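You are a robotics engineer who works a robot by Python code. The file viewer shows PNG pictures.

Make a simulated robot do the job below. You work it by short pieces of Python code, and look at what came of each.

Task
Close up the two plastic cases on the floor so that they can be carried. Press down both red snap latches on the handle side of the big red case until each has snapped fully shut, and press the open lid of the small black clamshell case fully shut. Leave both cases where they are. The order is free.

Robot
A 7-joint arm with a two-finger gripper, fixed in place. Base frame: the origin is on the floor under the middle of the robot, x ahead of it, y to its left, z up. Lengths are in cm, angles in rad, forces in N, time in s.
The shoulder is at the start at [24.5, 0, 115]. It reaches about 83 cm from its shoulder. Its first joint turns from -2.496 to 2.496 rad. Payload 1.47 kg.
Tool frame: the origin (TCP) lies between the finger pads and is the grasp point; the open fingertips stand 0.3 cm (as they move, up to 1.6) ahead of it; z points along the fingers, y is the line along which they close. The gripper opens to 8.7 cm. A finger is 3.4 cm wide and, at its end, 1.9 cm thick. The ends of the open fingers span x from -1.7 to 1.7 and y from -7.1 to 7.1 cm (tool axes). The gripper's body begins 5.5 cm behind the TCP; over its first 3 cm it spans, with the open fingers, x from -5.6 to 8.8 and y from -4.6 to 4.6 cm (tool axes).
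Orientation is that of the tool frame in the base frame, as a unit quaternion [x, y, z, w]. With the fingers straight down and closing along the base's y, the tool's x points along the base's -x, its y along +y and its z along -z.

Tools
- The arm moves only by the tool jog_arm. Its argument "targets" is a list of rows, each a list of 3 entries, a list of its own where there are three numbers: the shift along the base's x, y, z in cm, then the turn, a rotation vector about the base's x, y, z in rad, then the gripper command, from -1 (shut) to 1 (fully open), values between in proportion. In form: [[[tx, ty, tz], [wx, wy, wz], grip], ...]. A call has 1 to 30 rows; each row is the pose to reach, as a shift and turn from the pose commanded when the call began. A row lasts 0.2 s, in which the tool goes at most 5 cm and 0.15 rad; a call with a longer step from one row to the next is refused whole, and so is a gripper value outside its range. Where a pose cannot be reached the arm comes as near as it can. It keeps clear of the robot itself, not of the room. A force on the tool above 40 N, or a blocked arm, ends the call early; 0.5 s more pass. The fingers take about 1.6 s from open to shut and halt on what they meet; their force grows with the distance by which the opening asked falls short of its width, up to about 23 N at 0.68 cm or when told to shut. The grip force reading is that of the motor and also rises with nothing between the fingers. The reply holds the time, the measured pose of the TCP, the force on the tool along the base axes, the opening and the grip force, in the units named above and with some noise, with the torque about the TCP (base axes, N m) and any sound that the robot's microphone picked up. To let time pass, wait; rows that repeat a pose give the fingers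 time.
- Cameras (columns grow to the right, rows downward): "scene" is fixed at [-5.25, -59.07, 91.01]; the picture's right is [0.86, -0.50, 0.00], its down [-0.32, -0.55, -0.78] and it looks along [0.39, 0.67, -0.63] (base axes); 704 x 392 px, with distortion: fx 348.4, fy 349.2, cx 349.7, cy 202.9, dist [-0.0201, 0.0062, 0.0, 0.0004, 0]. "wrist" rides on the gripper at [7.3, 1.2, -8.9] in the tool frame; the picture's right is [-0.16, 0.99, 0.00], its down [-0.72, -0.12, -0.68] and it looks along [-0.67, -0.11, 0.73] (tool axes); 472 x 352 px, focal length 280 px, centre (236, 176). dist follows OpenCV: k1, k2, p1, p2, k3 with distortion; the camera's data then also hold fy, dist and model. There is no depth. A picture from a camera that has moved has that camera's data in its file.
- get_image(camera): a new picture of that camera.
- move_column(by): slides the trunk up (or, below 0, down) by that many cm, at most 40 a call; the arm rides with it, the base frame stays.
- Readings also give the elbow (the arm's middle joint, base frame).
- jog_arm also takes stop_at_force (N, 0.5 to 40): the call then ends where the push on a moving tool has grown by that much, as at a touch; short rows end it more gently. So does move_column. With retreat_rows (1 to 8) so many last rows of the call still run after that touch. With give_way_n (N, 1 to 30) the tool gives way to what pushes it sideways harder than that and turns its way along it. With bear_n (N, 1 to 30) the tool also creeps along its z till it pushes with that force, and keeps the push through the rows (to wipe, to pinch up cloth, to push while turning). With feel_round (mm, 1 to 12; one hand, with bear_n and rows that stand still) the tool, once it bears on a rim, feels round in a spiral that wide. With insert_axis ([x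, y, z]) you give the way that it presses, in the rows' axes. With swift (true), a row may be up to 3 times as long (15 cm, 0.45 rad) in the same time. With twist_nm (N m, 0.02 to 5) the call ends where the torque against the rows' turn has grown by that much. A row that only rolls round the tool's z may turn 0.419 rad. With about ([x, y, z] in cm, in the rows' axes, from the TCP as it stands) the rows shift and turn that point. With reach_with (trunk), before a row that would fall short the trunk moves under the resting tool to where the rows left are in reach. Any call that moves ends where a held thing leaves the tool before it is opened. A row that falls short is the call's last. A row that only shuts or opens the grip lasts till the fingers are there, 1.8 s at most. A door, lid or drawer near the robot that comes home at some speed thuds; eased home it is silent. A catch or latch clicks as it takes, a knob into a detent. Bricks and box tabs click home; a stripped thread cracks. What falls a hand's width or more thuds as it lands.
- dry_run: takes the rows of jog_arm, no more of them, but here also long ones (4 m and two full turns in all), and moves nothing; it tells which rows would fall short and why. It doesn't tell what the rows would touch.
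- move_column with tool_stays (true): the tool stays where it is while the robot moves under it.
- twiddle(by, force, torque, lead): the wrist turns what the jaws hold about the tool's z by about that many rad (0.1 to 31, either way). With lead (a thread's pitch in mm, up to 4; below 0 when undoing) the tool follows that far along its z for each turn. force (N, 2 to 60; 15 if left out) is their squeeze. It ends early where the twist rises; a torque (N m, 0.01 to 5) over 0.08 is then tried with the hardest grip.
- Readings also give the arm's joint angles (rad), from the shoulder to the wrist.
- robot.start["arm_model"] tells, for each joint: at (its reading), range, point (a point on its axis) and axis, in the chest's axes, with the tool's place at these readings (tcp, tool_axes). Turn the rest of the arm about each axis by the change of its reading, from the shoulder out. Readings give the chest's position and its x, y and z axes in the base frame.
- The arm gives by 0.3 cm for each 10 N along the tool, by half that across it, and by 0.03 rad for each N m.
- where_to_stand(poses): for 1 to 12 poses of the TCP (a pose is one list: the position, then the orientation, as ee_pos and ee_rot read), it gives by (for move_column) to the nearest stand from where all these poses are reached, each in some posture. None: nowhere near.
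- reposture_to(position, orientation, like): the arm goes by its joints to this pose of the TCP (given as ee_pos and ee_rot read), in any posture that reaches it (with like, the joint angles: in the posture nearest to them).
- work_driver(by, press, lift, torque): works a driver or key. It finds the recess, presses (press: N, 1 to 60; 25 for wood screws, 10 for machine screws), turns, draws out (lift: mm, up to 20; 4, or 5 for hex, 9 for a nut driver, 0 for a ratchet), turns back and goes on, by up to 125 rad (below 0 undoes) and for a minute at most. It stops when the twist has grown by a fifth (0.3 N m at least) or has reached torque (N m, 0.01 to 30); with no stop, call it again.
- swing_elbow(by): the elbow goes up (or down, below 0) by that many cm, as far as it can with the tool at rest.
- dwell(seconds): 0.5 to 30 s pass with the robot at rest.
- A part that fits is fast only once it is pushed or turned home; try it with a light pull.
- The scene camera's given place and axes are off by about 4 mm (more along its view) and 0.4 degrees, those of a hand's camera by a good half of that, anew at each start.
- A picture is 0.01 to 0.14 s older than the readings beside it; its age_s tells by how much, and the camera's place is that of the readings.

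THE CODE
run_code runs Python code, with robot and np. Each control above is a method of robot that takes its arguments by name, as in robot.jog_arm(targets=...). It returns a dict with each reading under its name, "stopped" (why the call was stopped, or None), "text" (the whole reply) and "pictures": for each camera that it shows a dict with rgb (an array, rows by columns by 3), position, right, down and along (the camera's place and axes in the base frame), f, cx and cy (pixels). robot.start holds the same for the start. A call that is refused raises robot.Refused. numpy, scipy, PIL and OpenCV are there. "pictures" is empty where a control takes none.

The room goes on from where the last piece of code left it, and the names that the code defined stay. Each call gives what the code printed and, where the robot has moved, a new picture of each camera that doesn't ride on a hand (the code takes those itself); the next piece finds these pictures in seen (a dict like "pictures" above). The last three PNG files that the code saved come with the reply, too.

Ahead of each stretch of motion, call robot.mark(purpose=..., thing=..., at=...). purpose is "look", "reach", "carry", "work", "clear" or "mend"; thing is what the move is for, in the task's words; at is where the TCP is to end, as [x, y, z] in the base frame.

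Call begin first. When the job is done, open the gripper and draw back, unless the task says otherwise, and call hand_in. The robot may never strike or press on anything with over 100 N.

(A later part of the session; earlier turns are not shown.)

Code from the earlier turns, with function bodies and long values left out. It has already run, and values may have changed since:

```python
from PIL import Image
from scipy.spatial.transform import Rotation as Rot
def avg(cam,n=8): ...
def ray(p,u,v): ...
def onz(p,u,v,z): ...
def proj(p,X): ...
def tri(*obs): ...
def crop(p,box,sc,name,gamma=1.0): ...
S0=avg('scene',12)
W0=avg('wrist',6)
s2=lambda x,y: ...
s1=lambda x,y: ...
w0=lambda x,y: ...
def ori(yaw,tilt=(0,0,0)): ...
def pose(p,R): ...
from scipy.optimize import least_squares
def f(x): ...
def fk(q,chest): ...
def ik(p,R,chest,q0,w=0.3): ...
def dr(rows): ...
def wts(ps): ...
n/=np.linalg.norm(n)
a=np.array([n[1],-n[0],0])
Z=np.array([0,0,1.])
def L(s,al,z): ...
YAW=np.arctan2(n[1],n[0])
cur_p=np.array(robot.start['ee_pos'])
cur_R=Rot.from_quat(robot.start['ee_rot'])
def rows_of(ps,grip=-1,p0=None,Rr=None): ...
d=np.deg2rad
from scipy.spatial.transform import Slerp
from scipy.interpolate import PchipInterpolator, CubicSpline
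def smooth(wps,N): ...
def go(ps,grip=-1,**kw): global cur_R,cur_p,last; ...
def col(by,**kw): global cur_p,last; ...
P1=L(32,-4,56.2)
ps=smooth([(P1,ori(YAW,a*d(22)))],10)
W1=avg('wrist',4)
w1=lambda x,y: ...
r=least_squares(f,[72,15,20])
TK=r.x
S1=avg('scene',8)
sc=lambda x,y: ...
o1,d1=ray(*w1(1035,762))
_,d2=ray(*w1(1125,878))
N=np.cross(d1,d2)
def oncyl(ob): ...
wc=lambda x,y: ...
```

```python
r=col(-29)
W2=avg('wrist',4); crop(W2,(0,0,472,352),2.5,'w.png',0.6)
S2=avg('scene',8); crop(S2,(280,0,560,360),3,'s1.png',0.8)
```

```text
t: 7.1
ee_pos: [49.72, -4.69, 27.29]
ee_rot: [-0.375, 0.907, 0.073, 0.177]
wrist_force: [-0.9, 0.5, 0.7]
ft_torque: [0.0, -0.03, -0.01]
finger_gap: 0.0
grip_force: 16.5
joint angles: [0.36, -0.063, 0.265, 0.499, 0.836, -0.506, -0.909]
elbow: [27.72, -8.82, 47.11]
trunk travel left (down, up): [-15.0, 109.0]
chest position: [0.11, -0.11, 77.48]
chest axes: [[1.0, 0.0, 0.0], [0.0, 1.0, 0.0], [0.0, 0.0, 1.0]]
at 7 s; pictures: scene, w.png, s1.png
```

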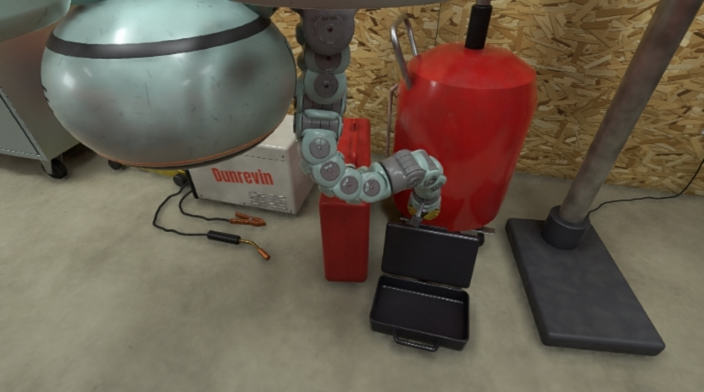

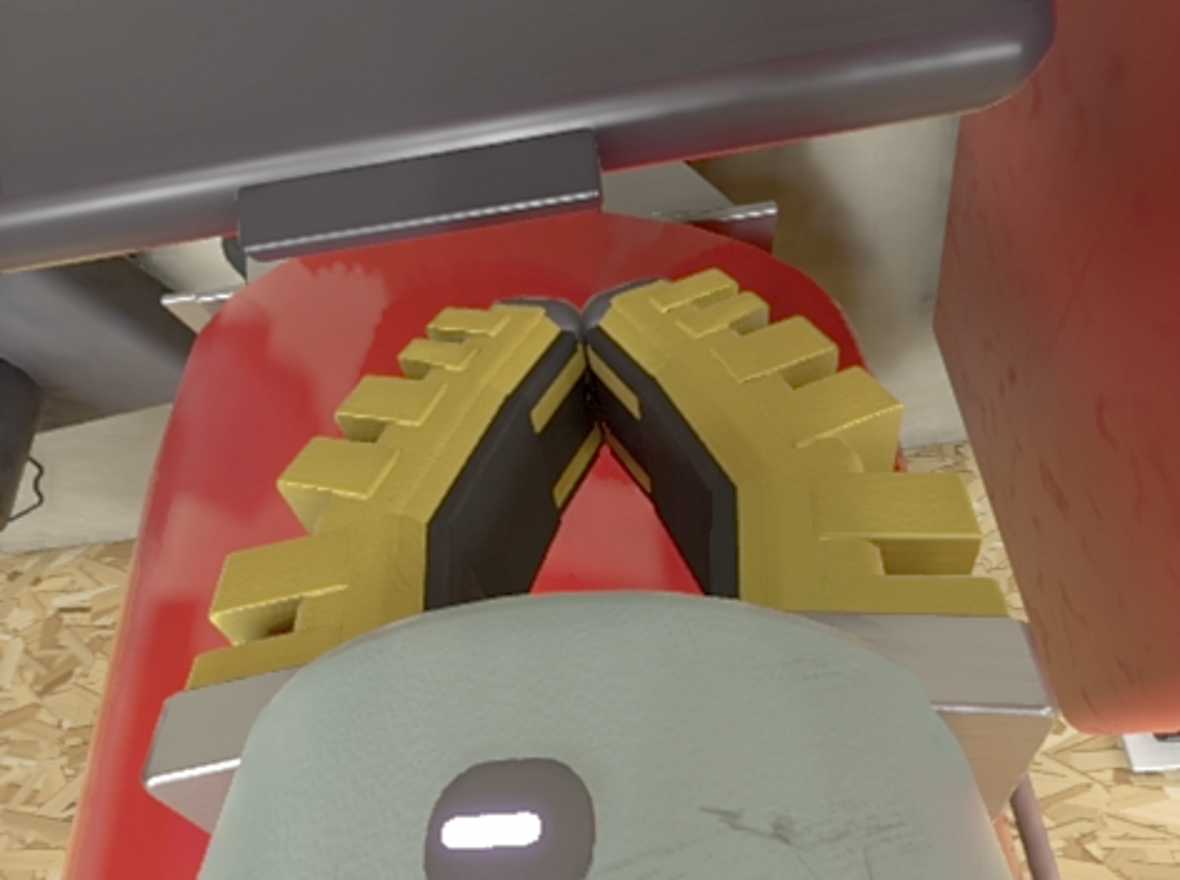

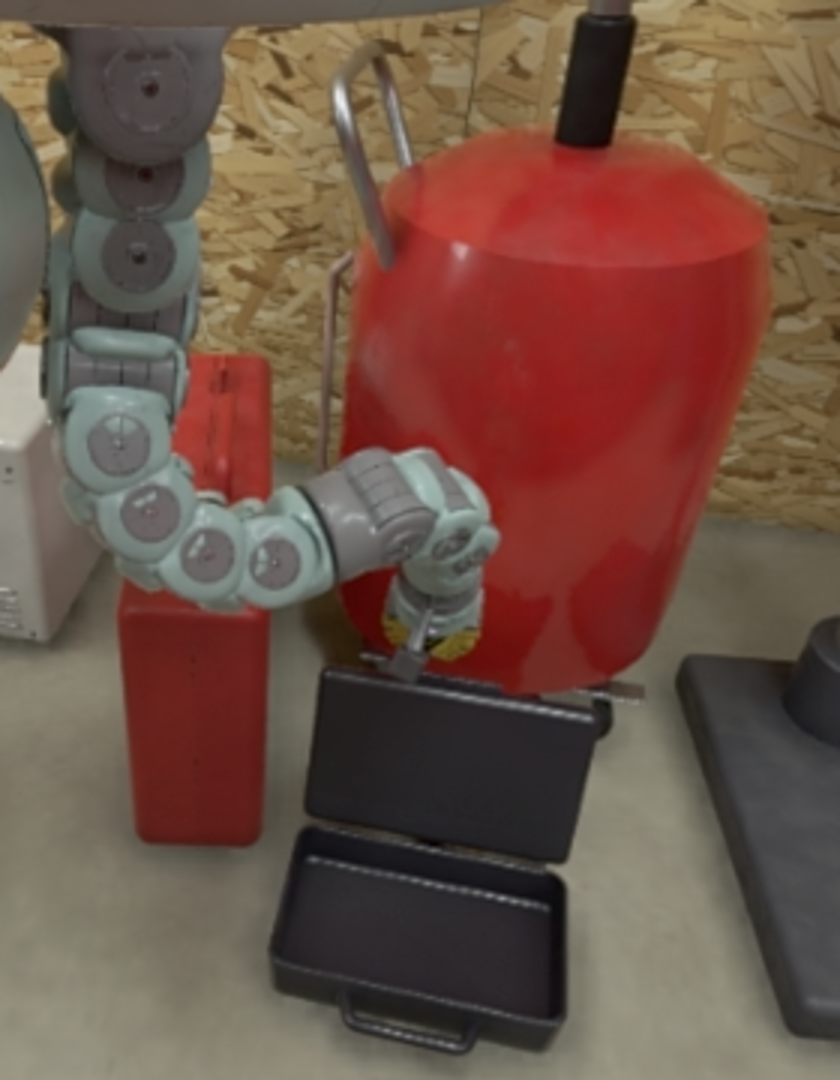

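```python
w2=lambda x,y:(W2,x/2.5,y/2.5)
def SL(X): X=np.array(X); return np.array([X@n,X@a-42.3,X[2]])
crop(W0,(180,0,340,170),6,'w0.png',0.6)
for nm,ob in dict(tabL_base=(w0(692,226),w2(595,130)),tabL_top=(w0(699,233),w2(602,208)),tabR_base=(w0(617,312),w2(238,188)),tabR_top=(w0(624,320),w2(252,262))).items():
    X,e=tri(*ob);print(nm,SL(X),e)
for nm,ob in dict(w0sil=w0(750,183),w0sil2=w0(595,355),w2sil=w2(800,137),w2sil2=w2(100,258),scsil=s2(300,100),w0bot=w0(580,160),w0rim=w0(572,155),scbot=s2(600,518),scrim=s2(600,535)).items():
    o,dd=ray(*ob); print(nm,[SL(o+dd*(z-o[2])/dd[2]) for z in ((19,20,21) if 'sil' in nm else (4,5,6))])
```

```text
tabL_base [32.18 -4.32 21.04] [0.15, 0.15]
tabL_top [32.27 -4.52 22.86] [0.11, 0.11]
tabR_base [32.79  4.31 20.1 ] [0.28, 0.28]
tabR_top [32.52  3.34 22.67] [0.23, 0.23]
w0sil [array([34.22, -8.15, 19.  ]), array([33.78, -8.36, 20.  ]), array([33.34, -8.56, 21.  ])]
w0sil2 [array([34.18,  9.39, 19.  ]), array([33.75,  8.81, 20.  ]), array([33.31,  8.23, 21.  ])]
w2sil [array([35.03, -9.28, 19.  ]), array([34.08, -8.98, 20.  ]), array([33.13, -8.68, 21.  ])]
w2sil2 [array([35.39,  9.98, 19.  ]), array([34.41,  8.88, 20.  ]), array([33.44,  7.79, 21.  ])]
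scsil [array([34.22, -8.69, 19.  ]), array([33.12, -8.63, 20.  ]), array([32.01, -8.56, 21.  ])]
w0bot [array([27.32,  2.1 ,  4.  ]), array([27.11,  1.78,  5.  ]), array([26.89,  1.46,  6.  ])]
w0rim [array([26.51,  2.16,  4.  ]), array([26.31,  1.84,  5.  ]), array([26.11,  1.52,  6.  ])]
scbot [array([27.28,  7.05,  4.  ]), array([26.44,  6.92,  5.  ]), array([25.61,  6.79,  6.  ])]
scrim [array([26.34,  7.1 ,  4.  ]), array([25.52,  6.97,  5.  ]), array([24.69,  6.84,  6.  ])]
at 7 s; pictures: w0.png
```

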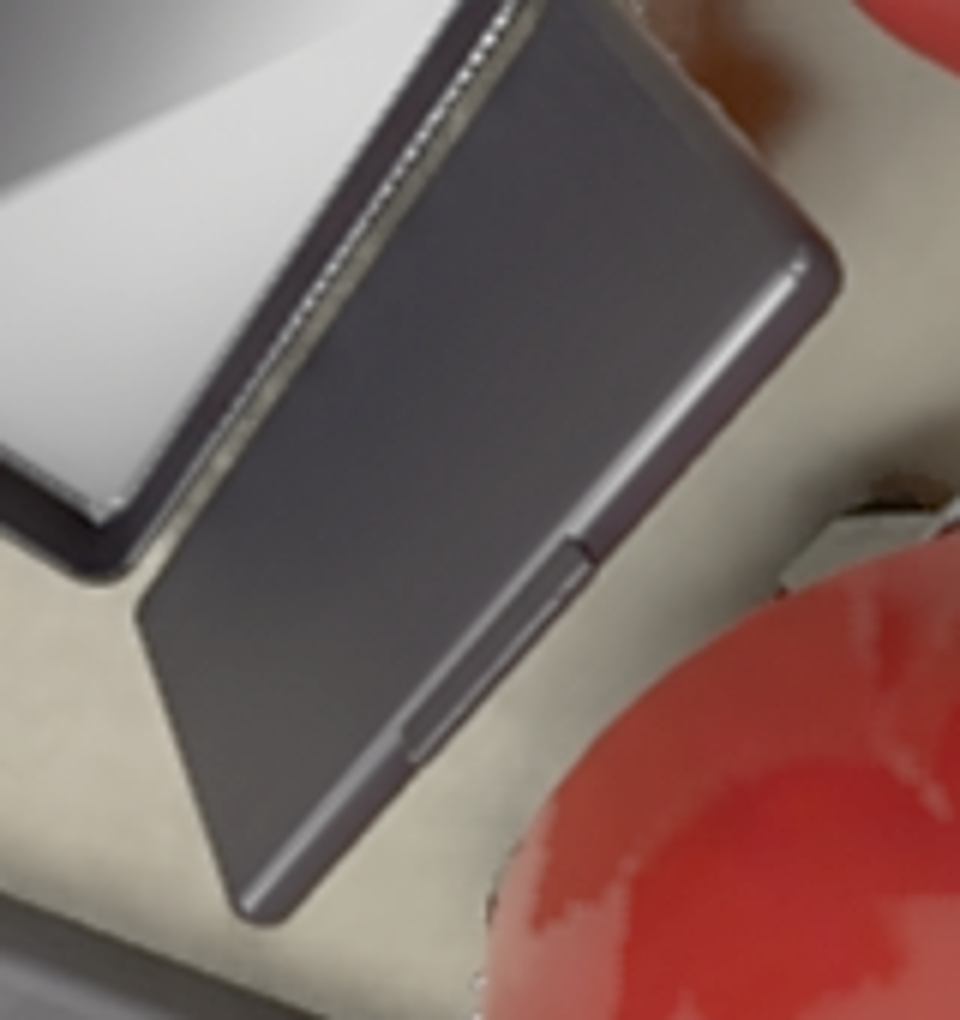

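```python
robot.mark(purpose="reach",thing="open lid of the small black clamshell case",at=list(map(float,L(36.7,-4,19.3))))
Rt=ori(YAW,a*d(22))
r=go(smooth([(L(34.9,-4,26.2),Rt),(L(36.7,-4,24.3),Rt)],5))
if r['stopped'] is None and np.linalg.norm(r['wrist_force'])<4:
    r=col(-5,stop_at_force=6)
W3=avg('wrist',4); crop(W3,(0,0,472,352),2,'w.png',0.6)
S3=avg('scene',8); crop(S3,(300,130,520,360),4,'s1.png',0.8)
```

```text
t: 8.5
ee_pos: [53.01, -1.21, 24.39]
ee_rot: [-0.374, 0.908, 0.072, 0.176]
wrist_force: [-0.1, 0.3, 0.5]
ft_torque: [0.0, -0.02, 0.01]
finger_gap: 0.0
grip_force: 16.4
joint angles: [0.124, -0.033, 0.197, 0.438, 0.679, -0.461, -0.853]
elbow: [31.0, -6.99, 46.02]
joints allow a turn about the tool's z of: [4.887, -2.443]
trunk travel left (down, up): [-15.0, 109.0]
chest position: [0.11, -0.11, 77.48]
chest axes: [[1.0, 0.0, 0.0], [0.0, 1.0, 0.0], [0.0, 0.0, 1.0]]
t: 12.2
ee_pos: [53.01, -1.37, 19.32]
ee_rot: [-0.375, 0.907, 0.073, 0.176]
wrist_force: [-0.3, 0.4, -0.3]
ft_torque: [-0.02, 0.01, 0.01]
finger_gap: 0.0
grip_force: 16.5
joint angles: [0.12, -0.035, 0.199, 0.438, 0.682, -0.459, -0.852]
elbow: [30.98, -6.81, 41.01]
trunk travel left (down, up): [-10.0, 114.0]
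chest position: [-0.03, 0.02, 72.45]
chest axes: [[1.0, 0.0, 0.0], [0.0, 1.0, 0.0], [0.0, 0.0, 1.0]]
at 12 s; pictures: scene, w.png, s1.png
```

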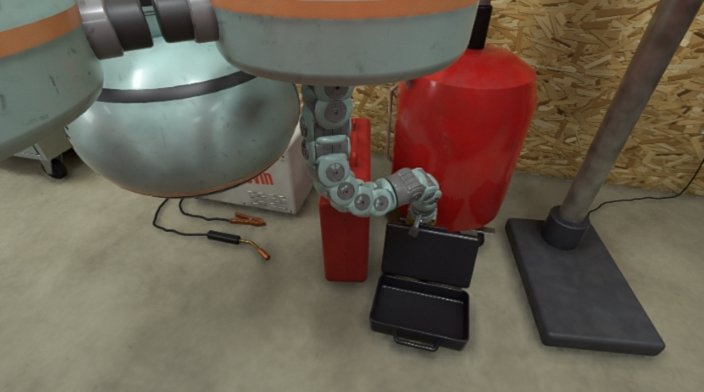

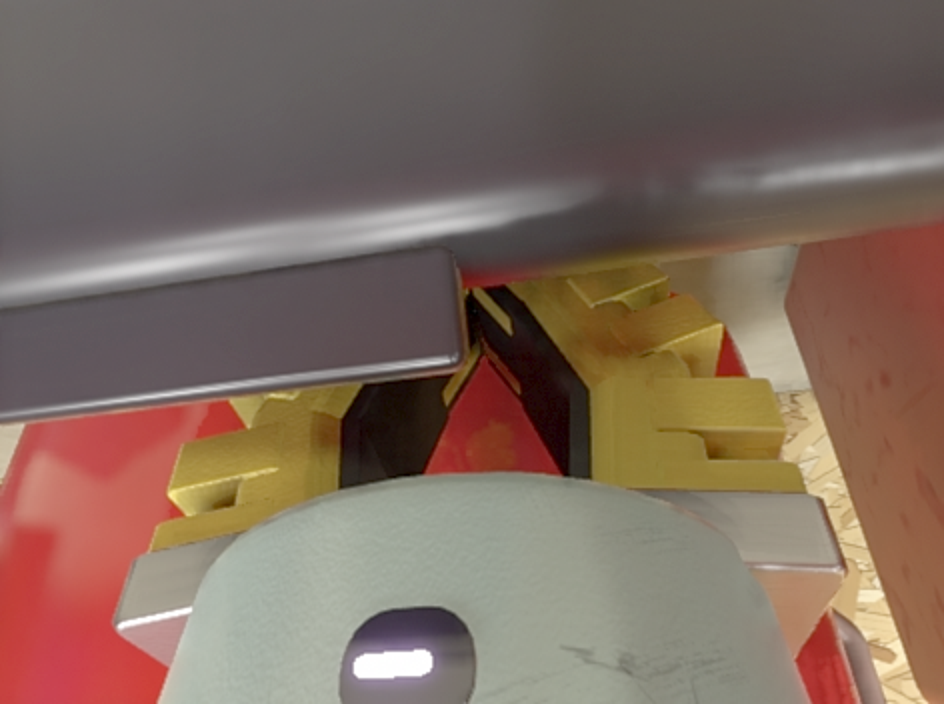

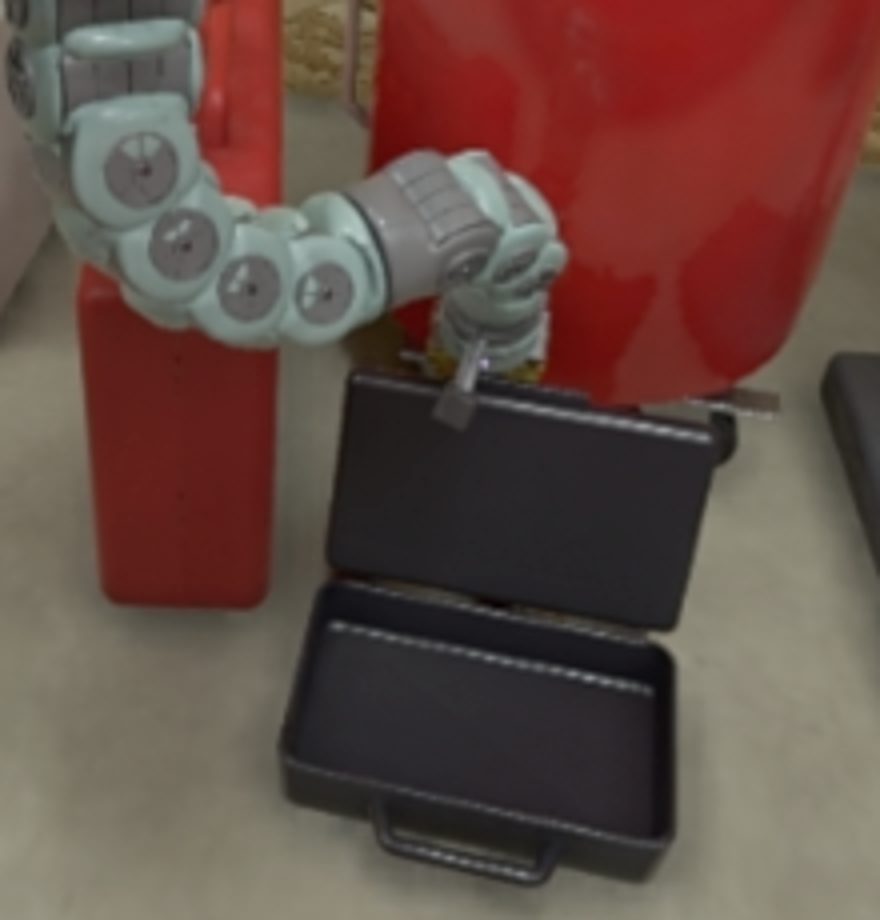

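```python
def from_corner(s,z,th,al=-4):
    t=d(th); return (L(s+1.7*np.cos(t)-1.5*np.sin(t),al,z+1.7*np.sin(t)+1.5*np.cos(t)),ori(YAW,a*t))
def on_lid(phi,r_,th,al=-4,t=2.5):
    p=d(phi); return from_corner(26-r_*np.cos(p)+t*np.sin(p),4.8+r_*np.sin(p)+t*np.cos(p),th,al)
wp=[from_corner(34.6,17.5,21.5),from_corner(32.1,18.4,19),from_corner(29.2,19.05,16),on_lid(78,14.2,12),on_lid(65,14.3,9)]
robot.mark(purpose="work",thing="lid of the small black clamshell case",at=list(map(float,on_lid(0,15.3,0,-3)[0])))
ps=smooth(wp,16); print(dr(rows_of(ps)))
r=go(ps)
W4=avg('wrist',4); crop(W4,(0,0,472,352),2,'w.png',0.6)
S4=avg('scene',8); crop(S4,(300,130,520,360),4,'s1.png',0.8)
```

```text
every row is in reach
t: 15.6
ee_pos: [43.6, -10.43, 20.71]
ee_rot: [-0.38, 0.922, 0.027, 0.074]
wrist_force: [-0.3, 0.7, -1.0]
ft_torque: [-0.02, -0.01, 0.02]
finger_gap: 0.0
grip_force: 17.1
joint angles: [0.443, -0.082, 0.37, 0.506, 0.84, -0.524, -0.918]
elbow: [24.8, -10.73, 43.48]
joints allow a turn about the tool's z of: [5.236, -2.269]
trunk travel left (down, up): [-10.0, 114.0]
chest position: [-0.04, -0.0, 72.45]
chest axes: [[1.0, 0.0, -0.0001], [0.0, 1.0, -0.0002], [0.0001, 0.0002, 1.0]]
heard: thud
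at 16 s; pictures: scene, w.png, s1.png
```

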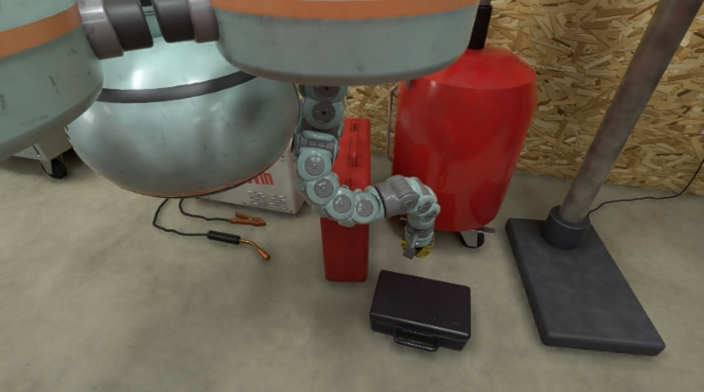

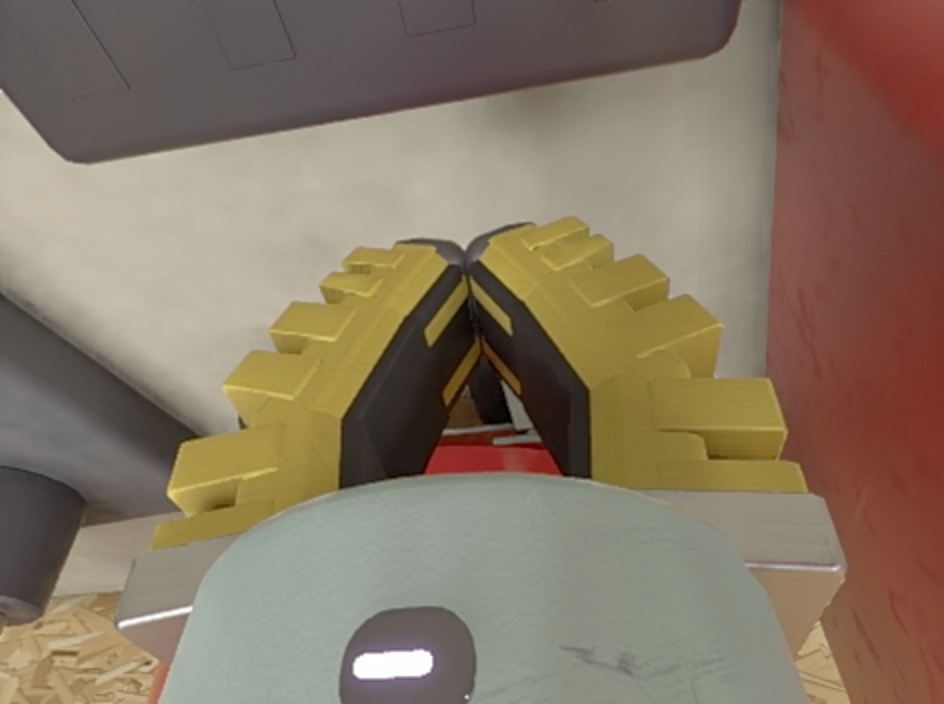

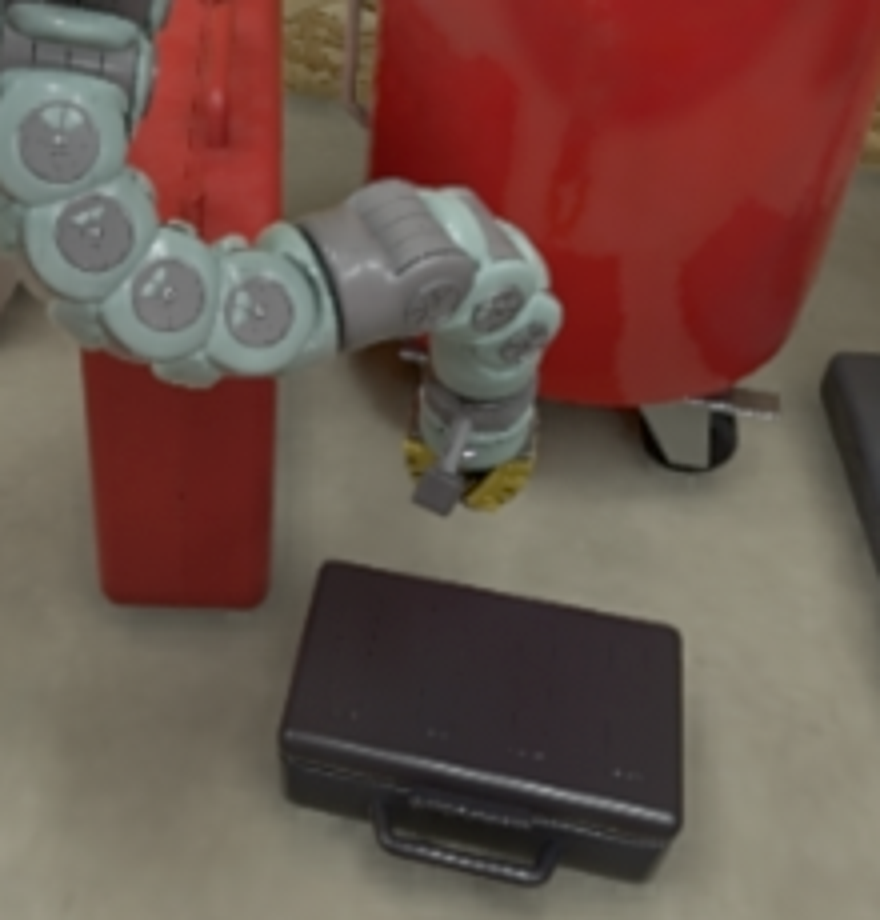

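```python
Rv=ori(YAW)
robot.mark(purpose="reach",thing="lid of the small black clamshell case",at=list(map(float,L(12,0,10.5))))
ps=smooth([(L(14.5,-1,14.5),ori(YAW,a*d(2))),(L(12,0,10.5),Rv)],9); print(dr(rows_of(ps+[(L(12,0,5.5),Rv)])))
r=go(ps)
robot.mark(purpose="work",thing="lid of the small black clamshell case",at=list(map(float,L(12,0,7.5))))
if r['stopped'] is None:
    r=go([(L(12,0,z),Rv) for z in np.arange(10.25,6.2,-0.25)],stop_at_force=20)
W5=avg('wrist',4); crop(W5,(0,0,472,352),2,'w.png',0.6)
S5=avg('scene',8); crop(S5,(350,230,490,360),7,'s1.png',0.6)
```

```text
every row is in reach
t: 17.9
ee_pos: [38.26, -21.55, 10.6]
ee_rot: [-0.383, 0.924, -0.001, 0.0]
wrist_force: [-0.2, -0.1, -0.6]
ft_torque: [0.02, 0.01, -0.01]
finger_gap: 0.0
grip_force: 16.4
joint angles: [0.201, -0.009, 0.356, 0.241, 0.822, -0.367, -1.419]
elbow: [27.55, -13.66, 40.88]
joints allow a turn about the tool's z of: [5.061, -1.571]
trunk travel left (down, up): [-10.0, 114.0]
chest position: [-0.02, 0.01, 72.45]
chest axes: [[1.0, 0.0, 0.0001], [0.0, 1.0, -0.0001], [-0.0001, 0.0001, 1.0]]
t: 19.9
ee_pos: [38.21, -21.63, 9.57]
ee_rot: [-0.382, 0.924, -0.001, -0.002]
wrist_force: [-1.4, 0.6, 2.9]
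ft_torque: [0.04, 0.0, -0.03]
finger_gap: 0.0
grip_force: 17.4
joint angles: [0.182, 0.007, 0.342, 0.211, 0.813, -0.349, -1.47]
elbow: [28.38, -13.53, 40.59]
joints allow a turn about the tool's z of: [4.887, -1.571]
trunk travel left (down, up): [-10.0, 114.0]
chest position: [-0.05, 0.01, 72.43]
chest axes: [[1.0, 0.0, -0.0001], [0.0, 1.0, 0.0], [0.0001, 0.0, 1.0]]
stopped in row 8: the force on the tool changed by as much as was asked; the commanded pose now lies on the row's line, as far along as the tool got
at 20 s; pictures: scene, w.png, s1.png
```

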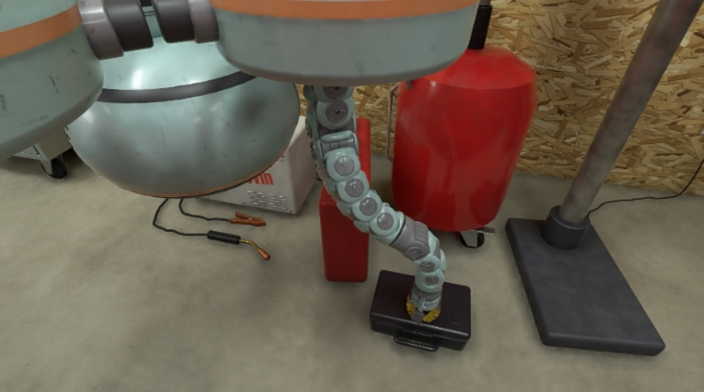

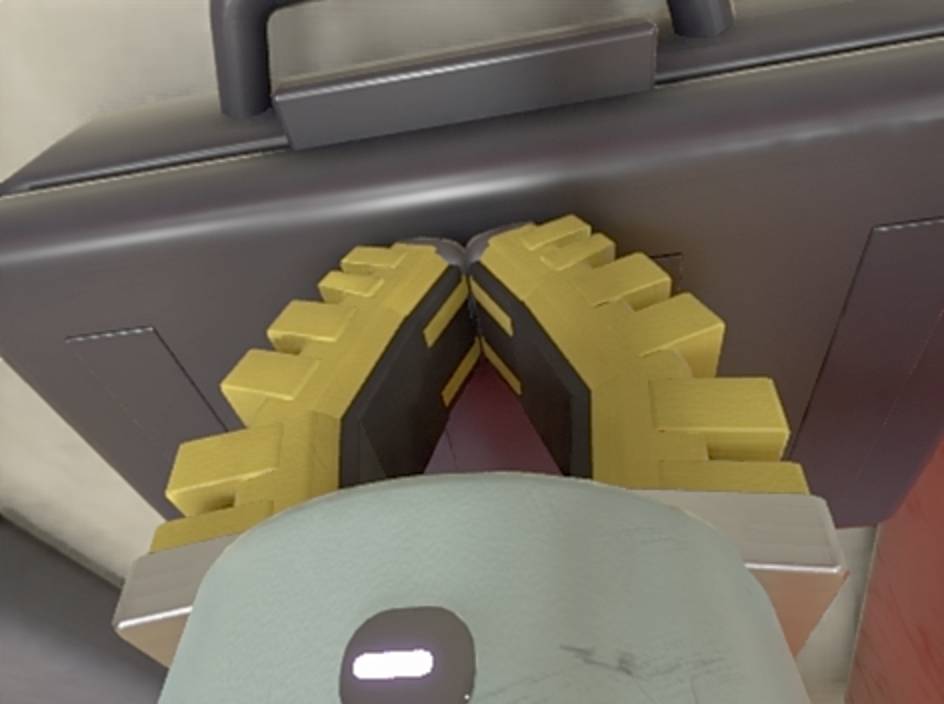

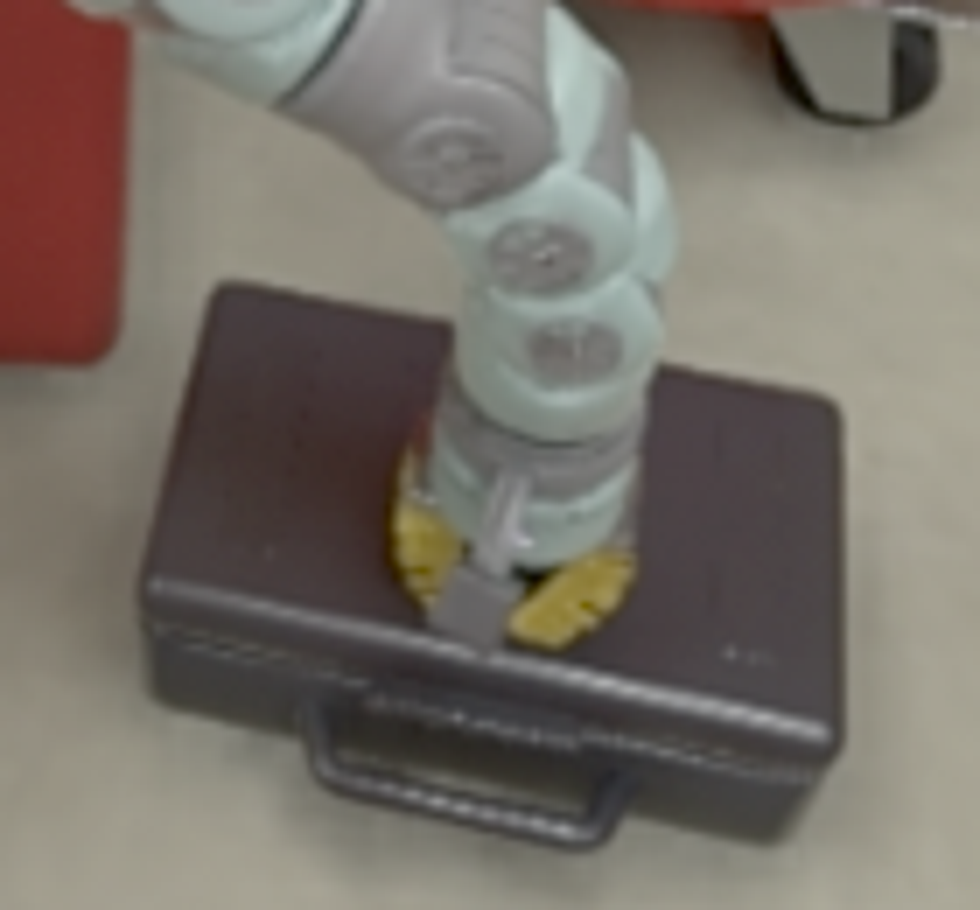

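```python
W5=avg('wrist',12)
from scipy.ndimage import map_coordinates, gaussian_filter
def fitline(p,A,B,mode='ridge',hw=3):
    g=gaussian_filter(p['rgb'].astype(float).mean(2),0.6); A=np.array(A,float);B=np.array(B,float); t=(B-A)/np.linalg.norm(B-A); m=np.array([-t[1],t[0]])
    u=np.linspace(0,1,80)[:,None]; best=None
    for e1 in np.arange(-hw,hw,0.1):
        for e2 in np.arange(-hw,hw,0.1):
            P=(A+e1*m)*(1-u)+(B+e2*m)*u
            v=[map_coordinates(g,(P+k*m)[:,::-1].T-0.5,order=1) for k in (-1.2,0,1.2)]
            sc_=np.abs(2*v[1]-v[0]-v[2]).mean() if mode=='ridge' else abs((v[2]-v[0]).mean())
            if best is None or sc_>best[0]: best=(sc_,A+e1*m,B+e2*m)
    return best
def plane(p,A,B):
    N=np.cross(ray(p,*A)[1],ray(p,*B)[1]); return N/np.linalg.norm(N)
for p,ls in ((W5,[((155,330),(220,420)),((872,232),(795,450))]),(W4,[((80,10),(128,88)),((272,5),(295,58)),((402,4),(406,34)),((203,10),(230,66))])):
    Ns=[]
    for A,B in ls:
        s_,A2,B2=fitline(p,np.array(A)/2,np.array(B)/2); print(round(s_,1),A2,B2); Ns.append(plane(p,A2,B2))
    v=np.linalg.svd(np.array(Ns))[2][-1]; v*=np.sign(v@n); print('dir',v,'pitch',np.degrees(np.arcsin(v[2])),'yaw',np.degrees(np.arctan2(v[1],v[0])))
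crop(W5,(0,0,200,150),6,'w.png',0.55)
ims=[]
for p in (S0,S4,S5):
    x=(255*(p['rgb']/255.)**0.55).astype(np.uint8); ims.append(np.array(Image.fromarray(x).crop((360,300,480,356)).resize((1080,504),Image.BICUBIC)))
Image.fromarray(np.vstack(ims)).save('cmp.png')
```

```text
16.2 [ 77.34 165.12] [109.76 210.18]
8.3 [435.81 115.93] [396.56 224.67]
dir [0.71 0.71 0.  ] pitch 0.06626349950595663 yaw 45.153380217122816
11.9 [39.66  5.21] [64.6  43.63]
10.2 [137.56   1.82] [148.23  28.68]
6.5 [199.91   2.15] [203.2   16.97]
3.1 [101.86   4.83] [115.54  32.74]
dir [ 0.72  0.69 -0.03] pitch -1.7742331115790142 yaw 44.03964497274087
at 20 s; pictures: w.png, cmp.png
```

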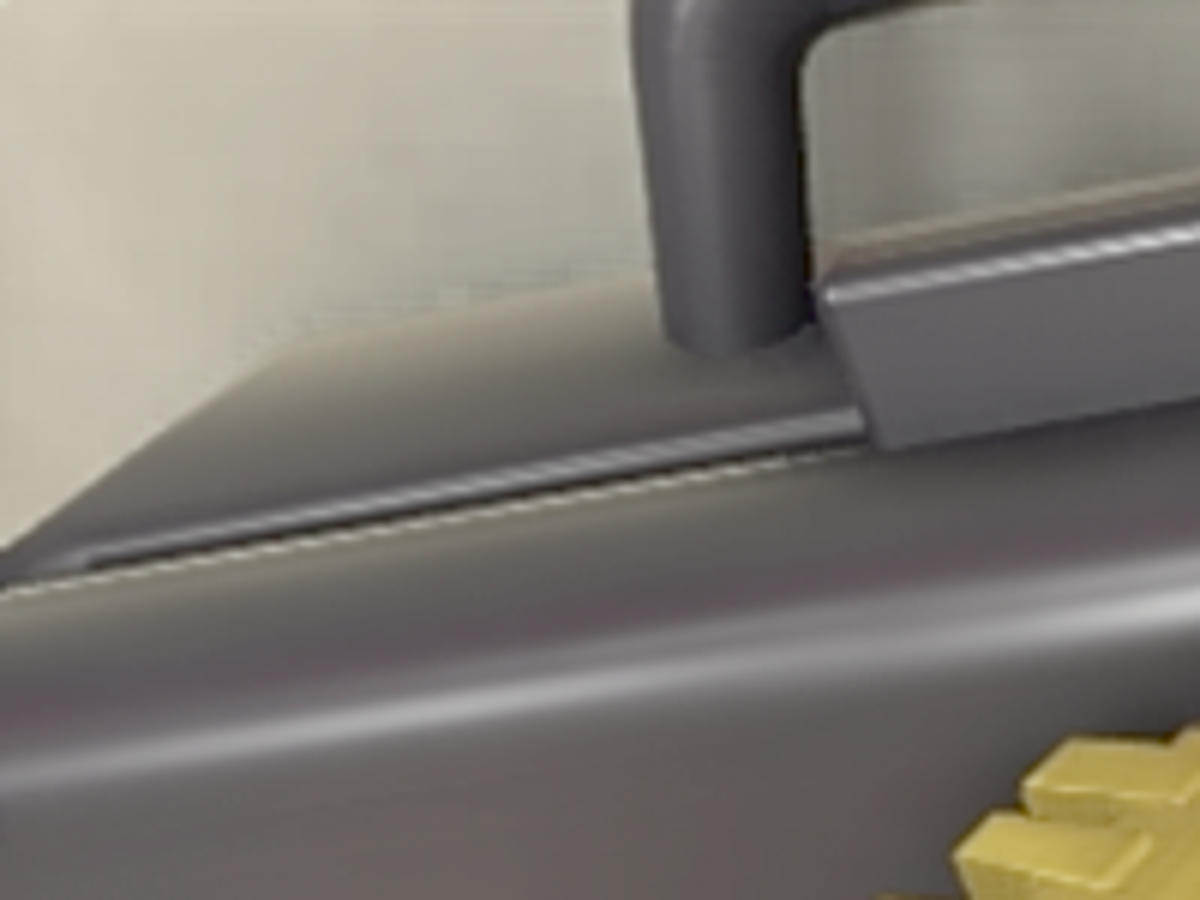

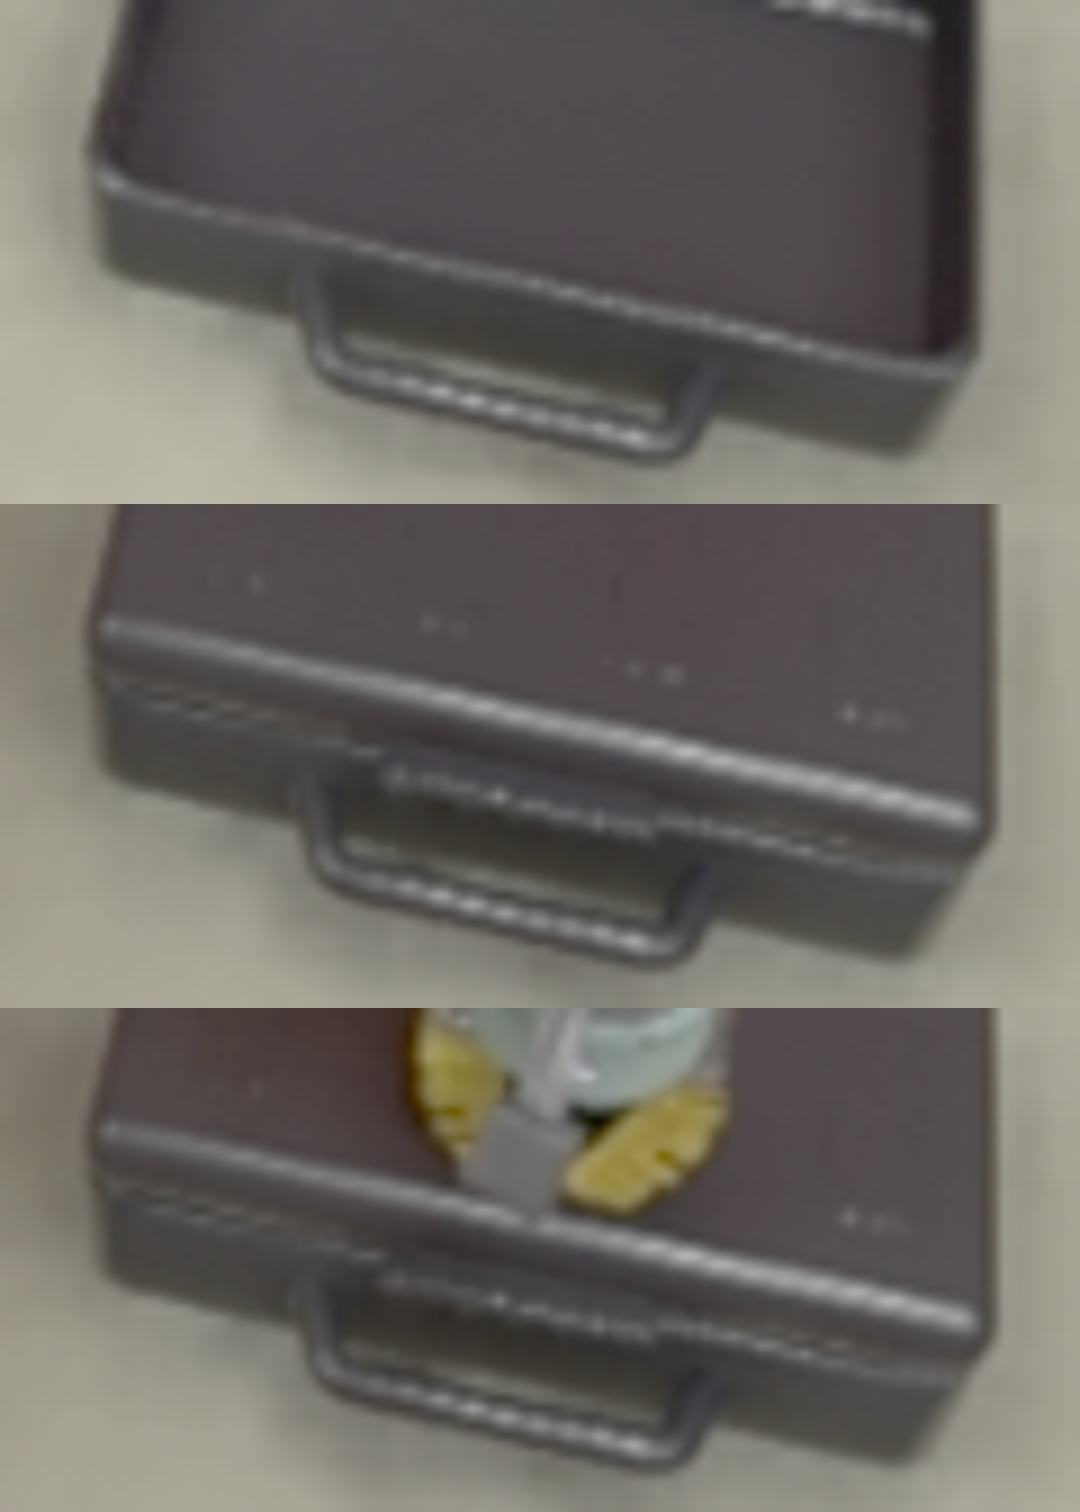

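```python
def fitedge(p,A,B,hw=4,ch=None):
    im=p['rgb'].astype(float); g=gaussian_filter(im.mean(2) if ch is None else im[...,ch],0.7); A=np.array(A,float);B=np.array(B,float); t=(B-A)/np.linalg.norm(B-A); m=np.array([-t[1],t[0]])
    us=np.linspace(0,1,40); ks=np.arange(-hw,hw,0.05); off=[]
    for u in us:
        P=A*(1-u)+B*u+ks[:,None]*m; v=map_coordinates(g,P[:,::-1].T-0.5,order=3,mode='nearest'); off.append(ks[np.argmax(np.abs(np.gradient(v)))])
    c=np.polyfit(us,off,1); return np.std(off-np.polyval(c,us)),A+c[1]*m,B+(c[0]+c[1])*m
Ns={}
for nm,p,A,B,ch in [('W5left',W5,(10,366),(140,505),None),('W5right',W5,(938,455),(900,503),0),('W4left',W4,(6,96),(50,143),None)]:
    e,A2,B2=fitedge(p,np.array(A)/2,np.array(B)/2,ch=ch); print(nm,e,A2,B2); Ns[nm]=plane(p,A2,B2)
Ns['r1']=plane(W5,[77.34,165.12],[109.76,210.18]);Ns['r2']=plane(W5,[435.81,115.93],[396.56,224.67]);Ns['r1_4']=plane(W4,[39.66,5.21],[64.6,43.63])
# yaw from the long front / back edges
for p,A,B in [(W4,(110,159),(690,59)),(W5,(310,147),(640,92))]:
    e,A2,B2=fitedge(p,np.array(A)/2,np.array(B)/2); v=np.cross(plane(p,A2,B2),Z); yw=np.arctan2(v[0],-v[1])%np.pi; print('yaw',np.degrees(yw),e)
for yw in (44.6,45,45.4):
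    h=np.array([np.cos(d(yw)),np.sin(d(yw)),0]); print(yw,{k:round(np.degrees(np.arctan(-(N@h)/N[2])),2) for k,N in Ns.items()})
```

```text
W5left 0.04962240158650116 [  4.76 183.23] [ 72.51 250.15]
W5right 0.16381732607603353 [467.61 226.4 ] [450.8  252.13]
W4left 0.037352900985164396 [ 3.16 47.85] [23.91 72.52]
yaw 45.290755379124256 0.14404357614717897
yaw 45.29588117232596 0.09774548760475782
44.6 {'W5left': np.float64(-0.51), 'W5right': np.float64(0.25), 'W4left': np.float64(-0.77), 'r1': np.float64(-0.57), 'r2': np.float64(0.86), 'r1_4': np.float64(-0.48)}
45 {'W5left': np.float64(-0.21), 'W5right': np.float64(-0.11), 'W4left': np.float64(-0.32), 'r1': np.float64(-0.11), 'r2': np.float64(0.29), 'r1_4': np.float64(0.13)}
45.4 {'W5left': np.float64(0.1), 'W5right': np.float64(-0.46), 'W4left': np.float64(0.13), 'r1': np.float64(0.35), 'r2': np.float64(-0.28), 'r1_4': np.float64(0.73)}
at 20 s; pictures: none, as the robot has not moved
```

```python
u=np.array([0.543,0.84,0]);u/=np.linalg.norm(u); v=np.array([-u[1],u[0],0]); YL=np.arctan2(u[1],u[0])-np.pi/2
print('near hinge',onz(*s1(398,793),32.2),onz(*s1(340,778),32.4),'top',onz(*s1(400,715),34.8),onz(*s1(408,655),34.8))
NL=np.array([35.2,10.2,32.2])
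def camat(p,R):
    return dict(position=p+R.apply([7.3,1.2,-8.9]),right=R.apply([-0.159,0.987,0]),down=R.apply([-0.723,-0.117,-0.681]),along=R.apply([-0.672,-0.108,0.732]),f=279.7,cx=236,cy=176)
M1=(np.array([39.5,-0.5,42.5]),ori(d(12))); H1=(NL-1.0*v+Z*9,ori(YL))
for nm,(p,R) in dict(M1=M1,H1=H1).items(): print(nm,p,proj(camat(p,R),[NL,NL+2.7*Z,NL+2.5*v,NL+2*u,NL-2*u]))
for up in (24,27,30):
    wp=[(np.array([39.5,-11,41]),ori(d(30))),M1,(np.array([38.5,5,42.3]),ori(d(-12))),H1,(NL-3*v+Z*6,ori(YL)),(NL-3*v+Z*3,ori(YL)),(NL+2*v+Z*3,ori(YL)),(NL+2*v+Z*0.5,ori(YL))]
    print(up,dr(rows_of([(p-Z*up,R) for p,R in wp])))
```

```text
near hinge [34.06  8.51 32.2 ] [32.87  9.7  32.4 ] top [34.16  8.58 34.8 ] [35.82 10.97 34.8 ]
M1 [39.5 -0.5 42.5] [[419.98  -0.28]
 [444.96  11.12]
 [463.69 -43.8 ]
 [437.74  21.61]
 [400.43 -24.38]]
H1 [36.04  9.66 41.2 ] [[233.07  55.98]
 [232.7   73.87]
 [225.72  11.18]
 [265.05  50.68]
 [201.88  61.15]]
24 every row is in reach
27 every row is in reach
30 every row is in reach
at 20 s; pictures: scene
```

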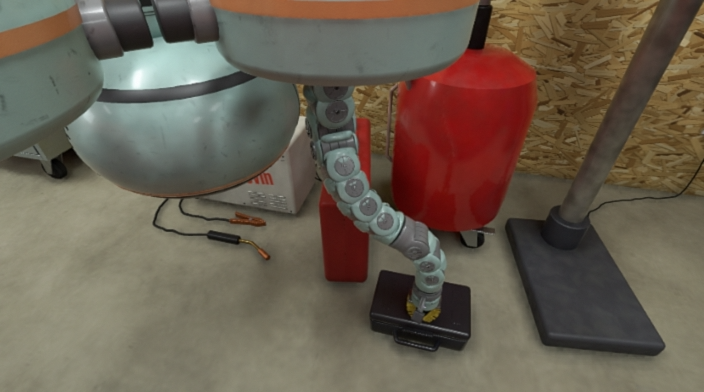

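```python
robot.mark(purpose="clear",thing="small black clamshell case",at=list(map(float,cur_p+25*Z)))
r=col(25)
M1=(np.array([38,-1.5,41.5]),ori(d(22)))
print(proj(camat(*M1),[NL,NL+2.7*Z,NL+2.5*v,NL+2*u,NL-2*u]))
ps=smooth([(np.array([38.7,-11,39.3]),ori(d(35))),M1],10)
t=dr(rows_of(ps+[(np.array([37.3,4.5,41.5]),ori(d(-6))),H1])); print(t)
S6=avg('scene',8); crop(S6,(350,230,490,360),7,'s1.png',0.6)
```

```text
t: 23.7
ee_pos: [38.2, -21.6, 34.42]
ee_rot: [-0.382, 0.924, -0.001, -0.002]
wrist_force: [1.1, -0.1, -0.1]
ft_torque: [-0.01, 0.0, -0.02]
finger_gap: 0.0
grip_force: 16.6
joint angles: [0.176, 0.007, 0.339, 0.208, 0.812, -0.346, -1.47]
elbow: [28.27, -13.25, 65.6]
trunk travel left (down, up): [-35.0, 89.0]
chest position: [0.12, 0.11, 97.55]
chest axes: [[1.0, 0.0, -0.0002], [0.0, 1.0, 0.0], [0.0002, 0.0, 1.0]]
[[419.72  67.69]
 [442.    86.11]
 [461.78  39.23]
 [430.69  88.41]
 [407.51  44.64]]
every row is in reach
at 24 s; pictures: scene, s1.png
```

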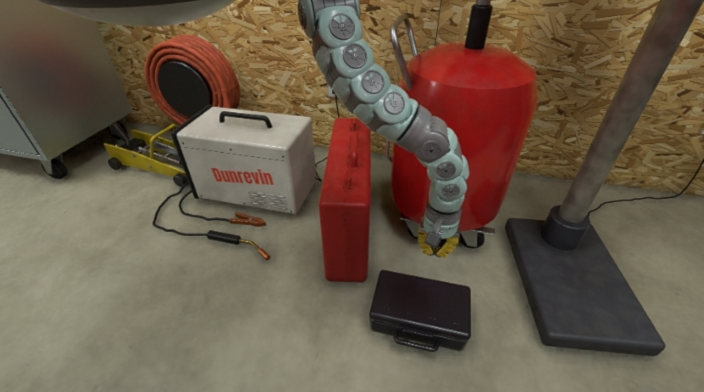

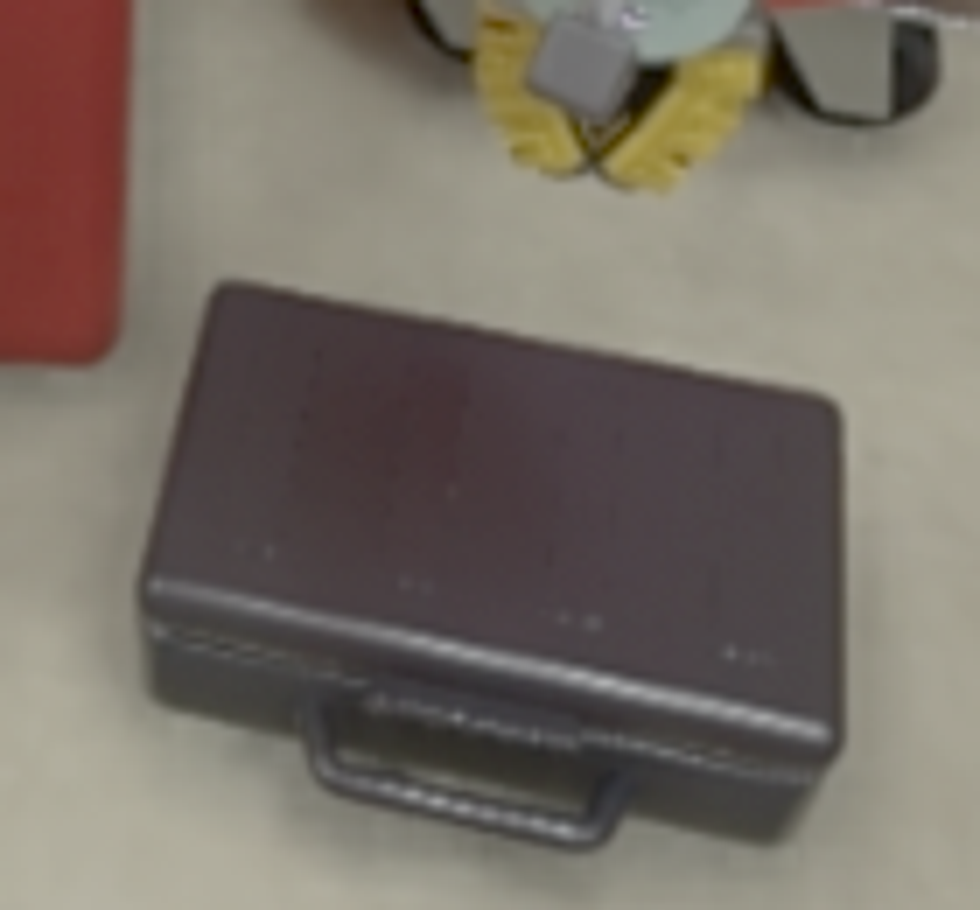

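```python
robot.mark(purpose="reach",thing="near red snap latch of the big red case",at=list(map(float,H1[0])))
r=go(ps)
W7=avg('wrist',8); crop(W7,(0,0,472,352),2,'w.png',0.9); crop(W7,(352,10,472,140),8,'w1.png',1)
```

```text
t: 26.2
ee_pos: [37.97, -1.43, 41.47]
ee_rot: [-0.19, 0.982, -0.001, 0.001]
wrist_force: [-0.3, 0.3, 0.1]
ft_torque: [-0.01, -0.02, 0.01]
finger_gap: 0.0
grip_force: 17.0
joint angles: [0.042, -0.171, 0.094, 0.534, 0.162, -0.538, -0.323]
elbow: [22.0, -2.41, 65.33]
joints allow a turn about the tool's z of: [1.396, -1.222]
trunk travel left (down, up): [-35.0, 89.0]
chest position: [0.14, 0.09, 97.55]
chest axes: [[1.0, 0.0, 0.0], [0.0, 1.0, -0.0002], [0.0, 0.0002, 1.0]]
at 26 s; pictures: scene, w.png, w1.png
```

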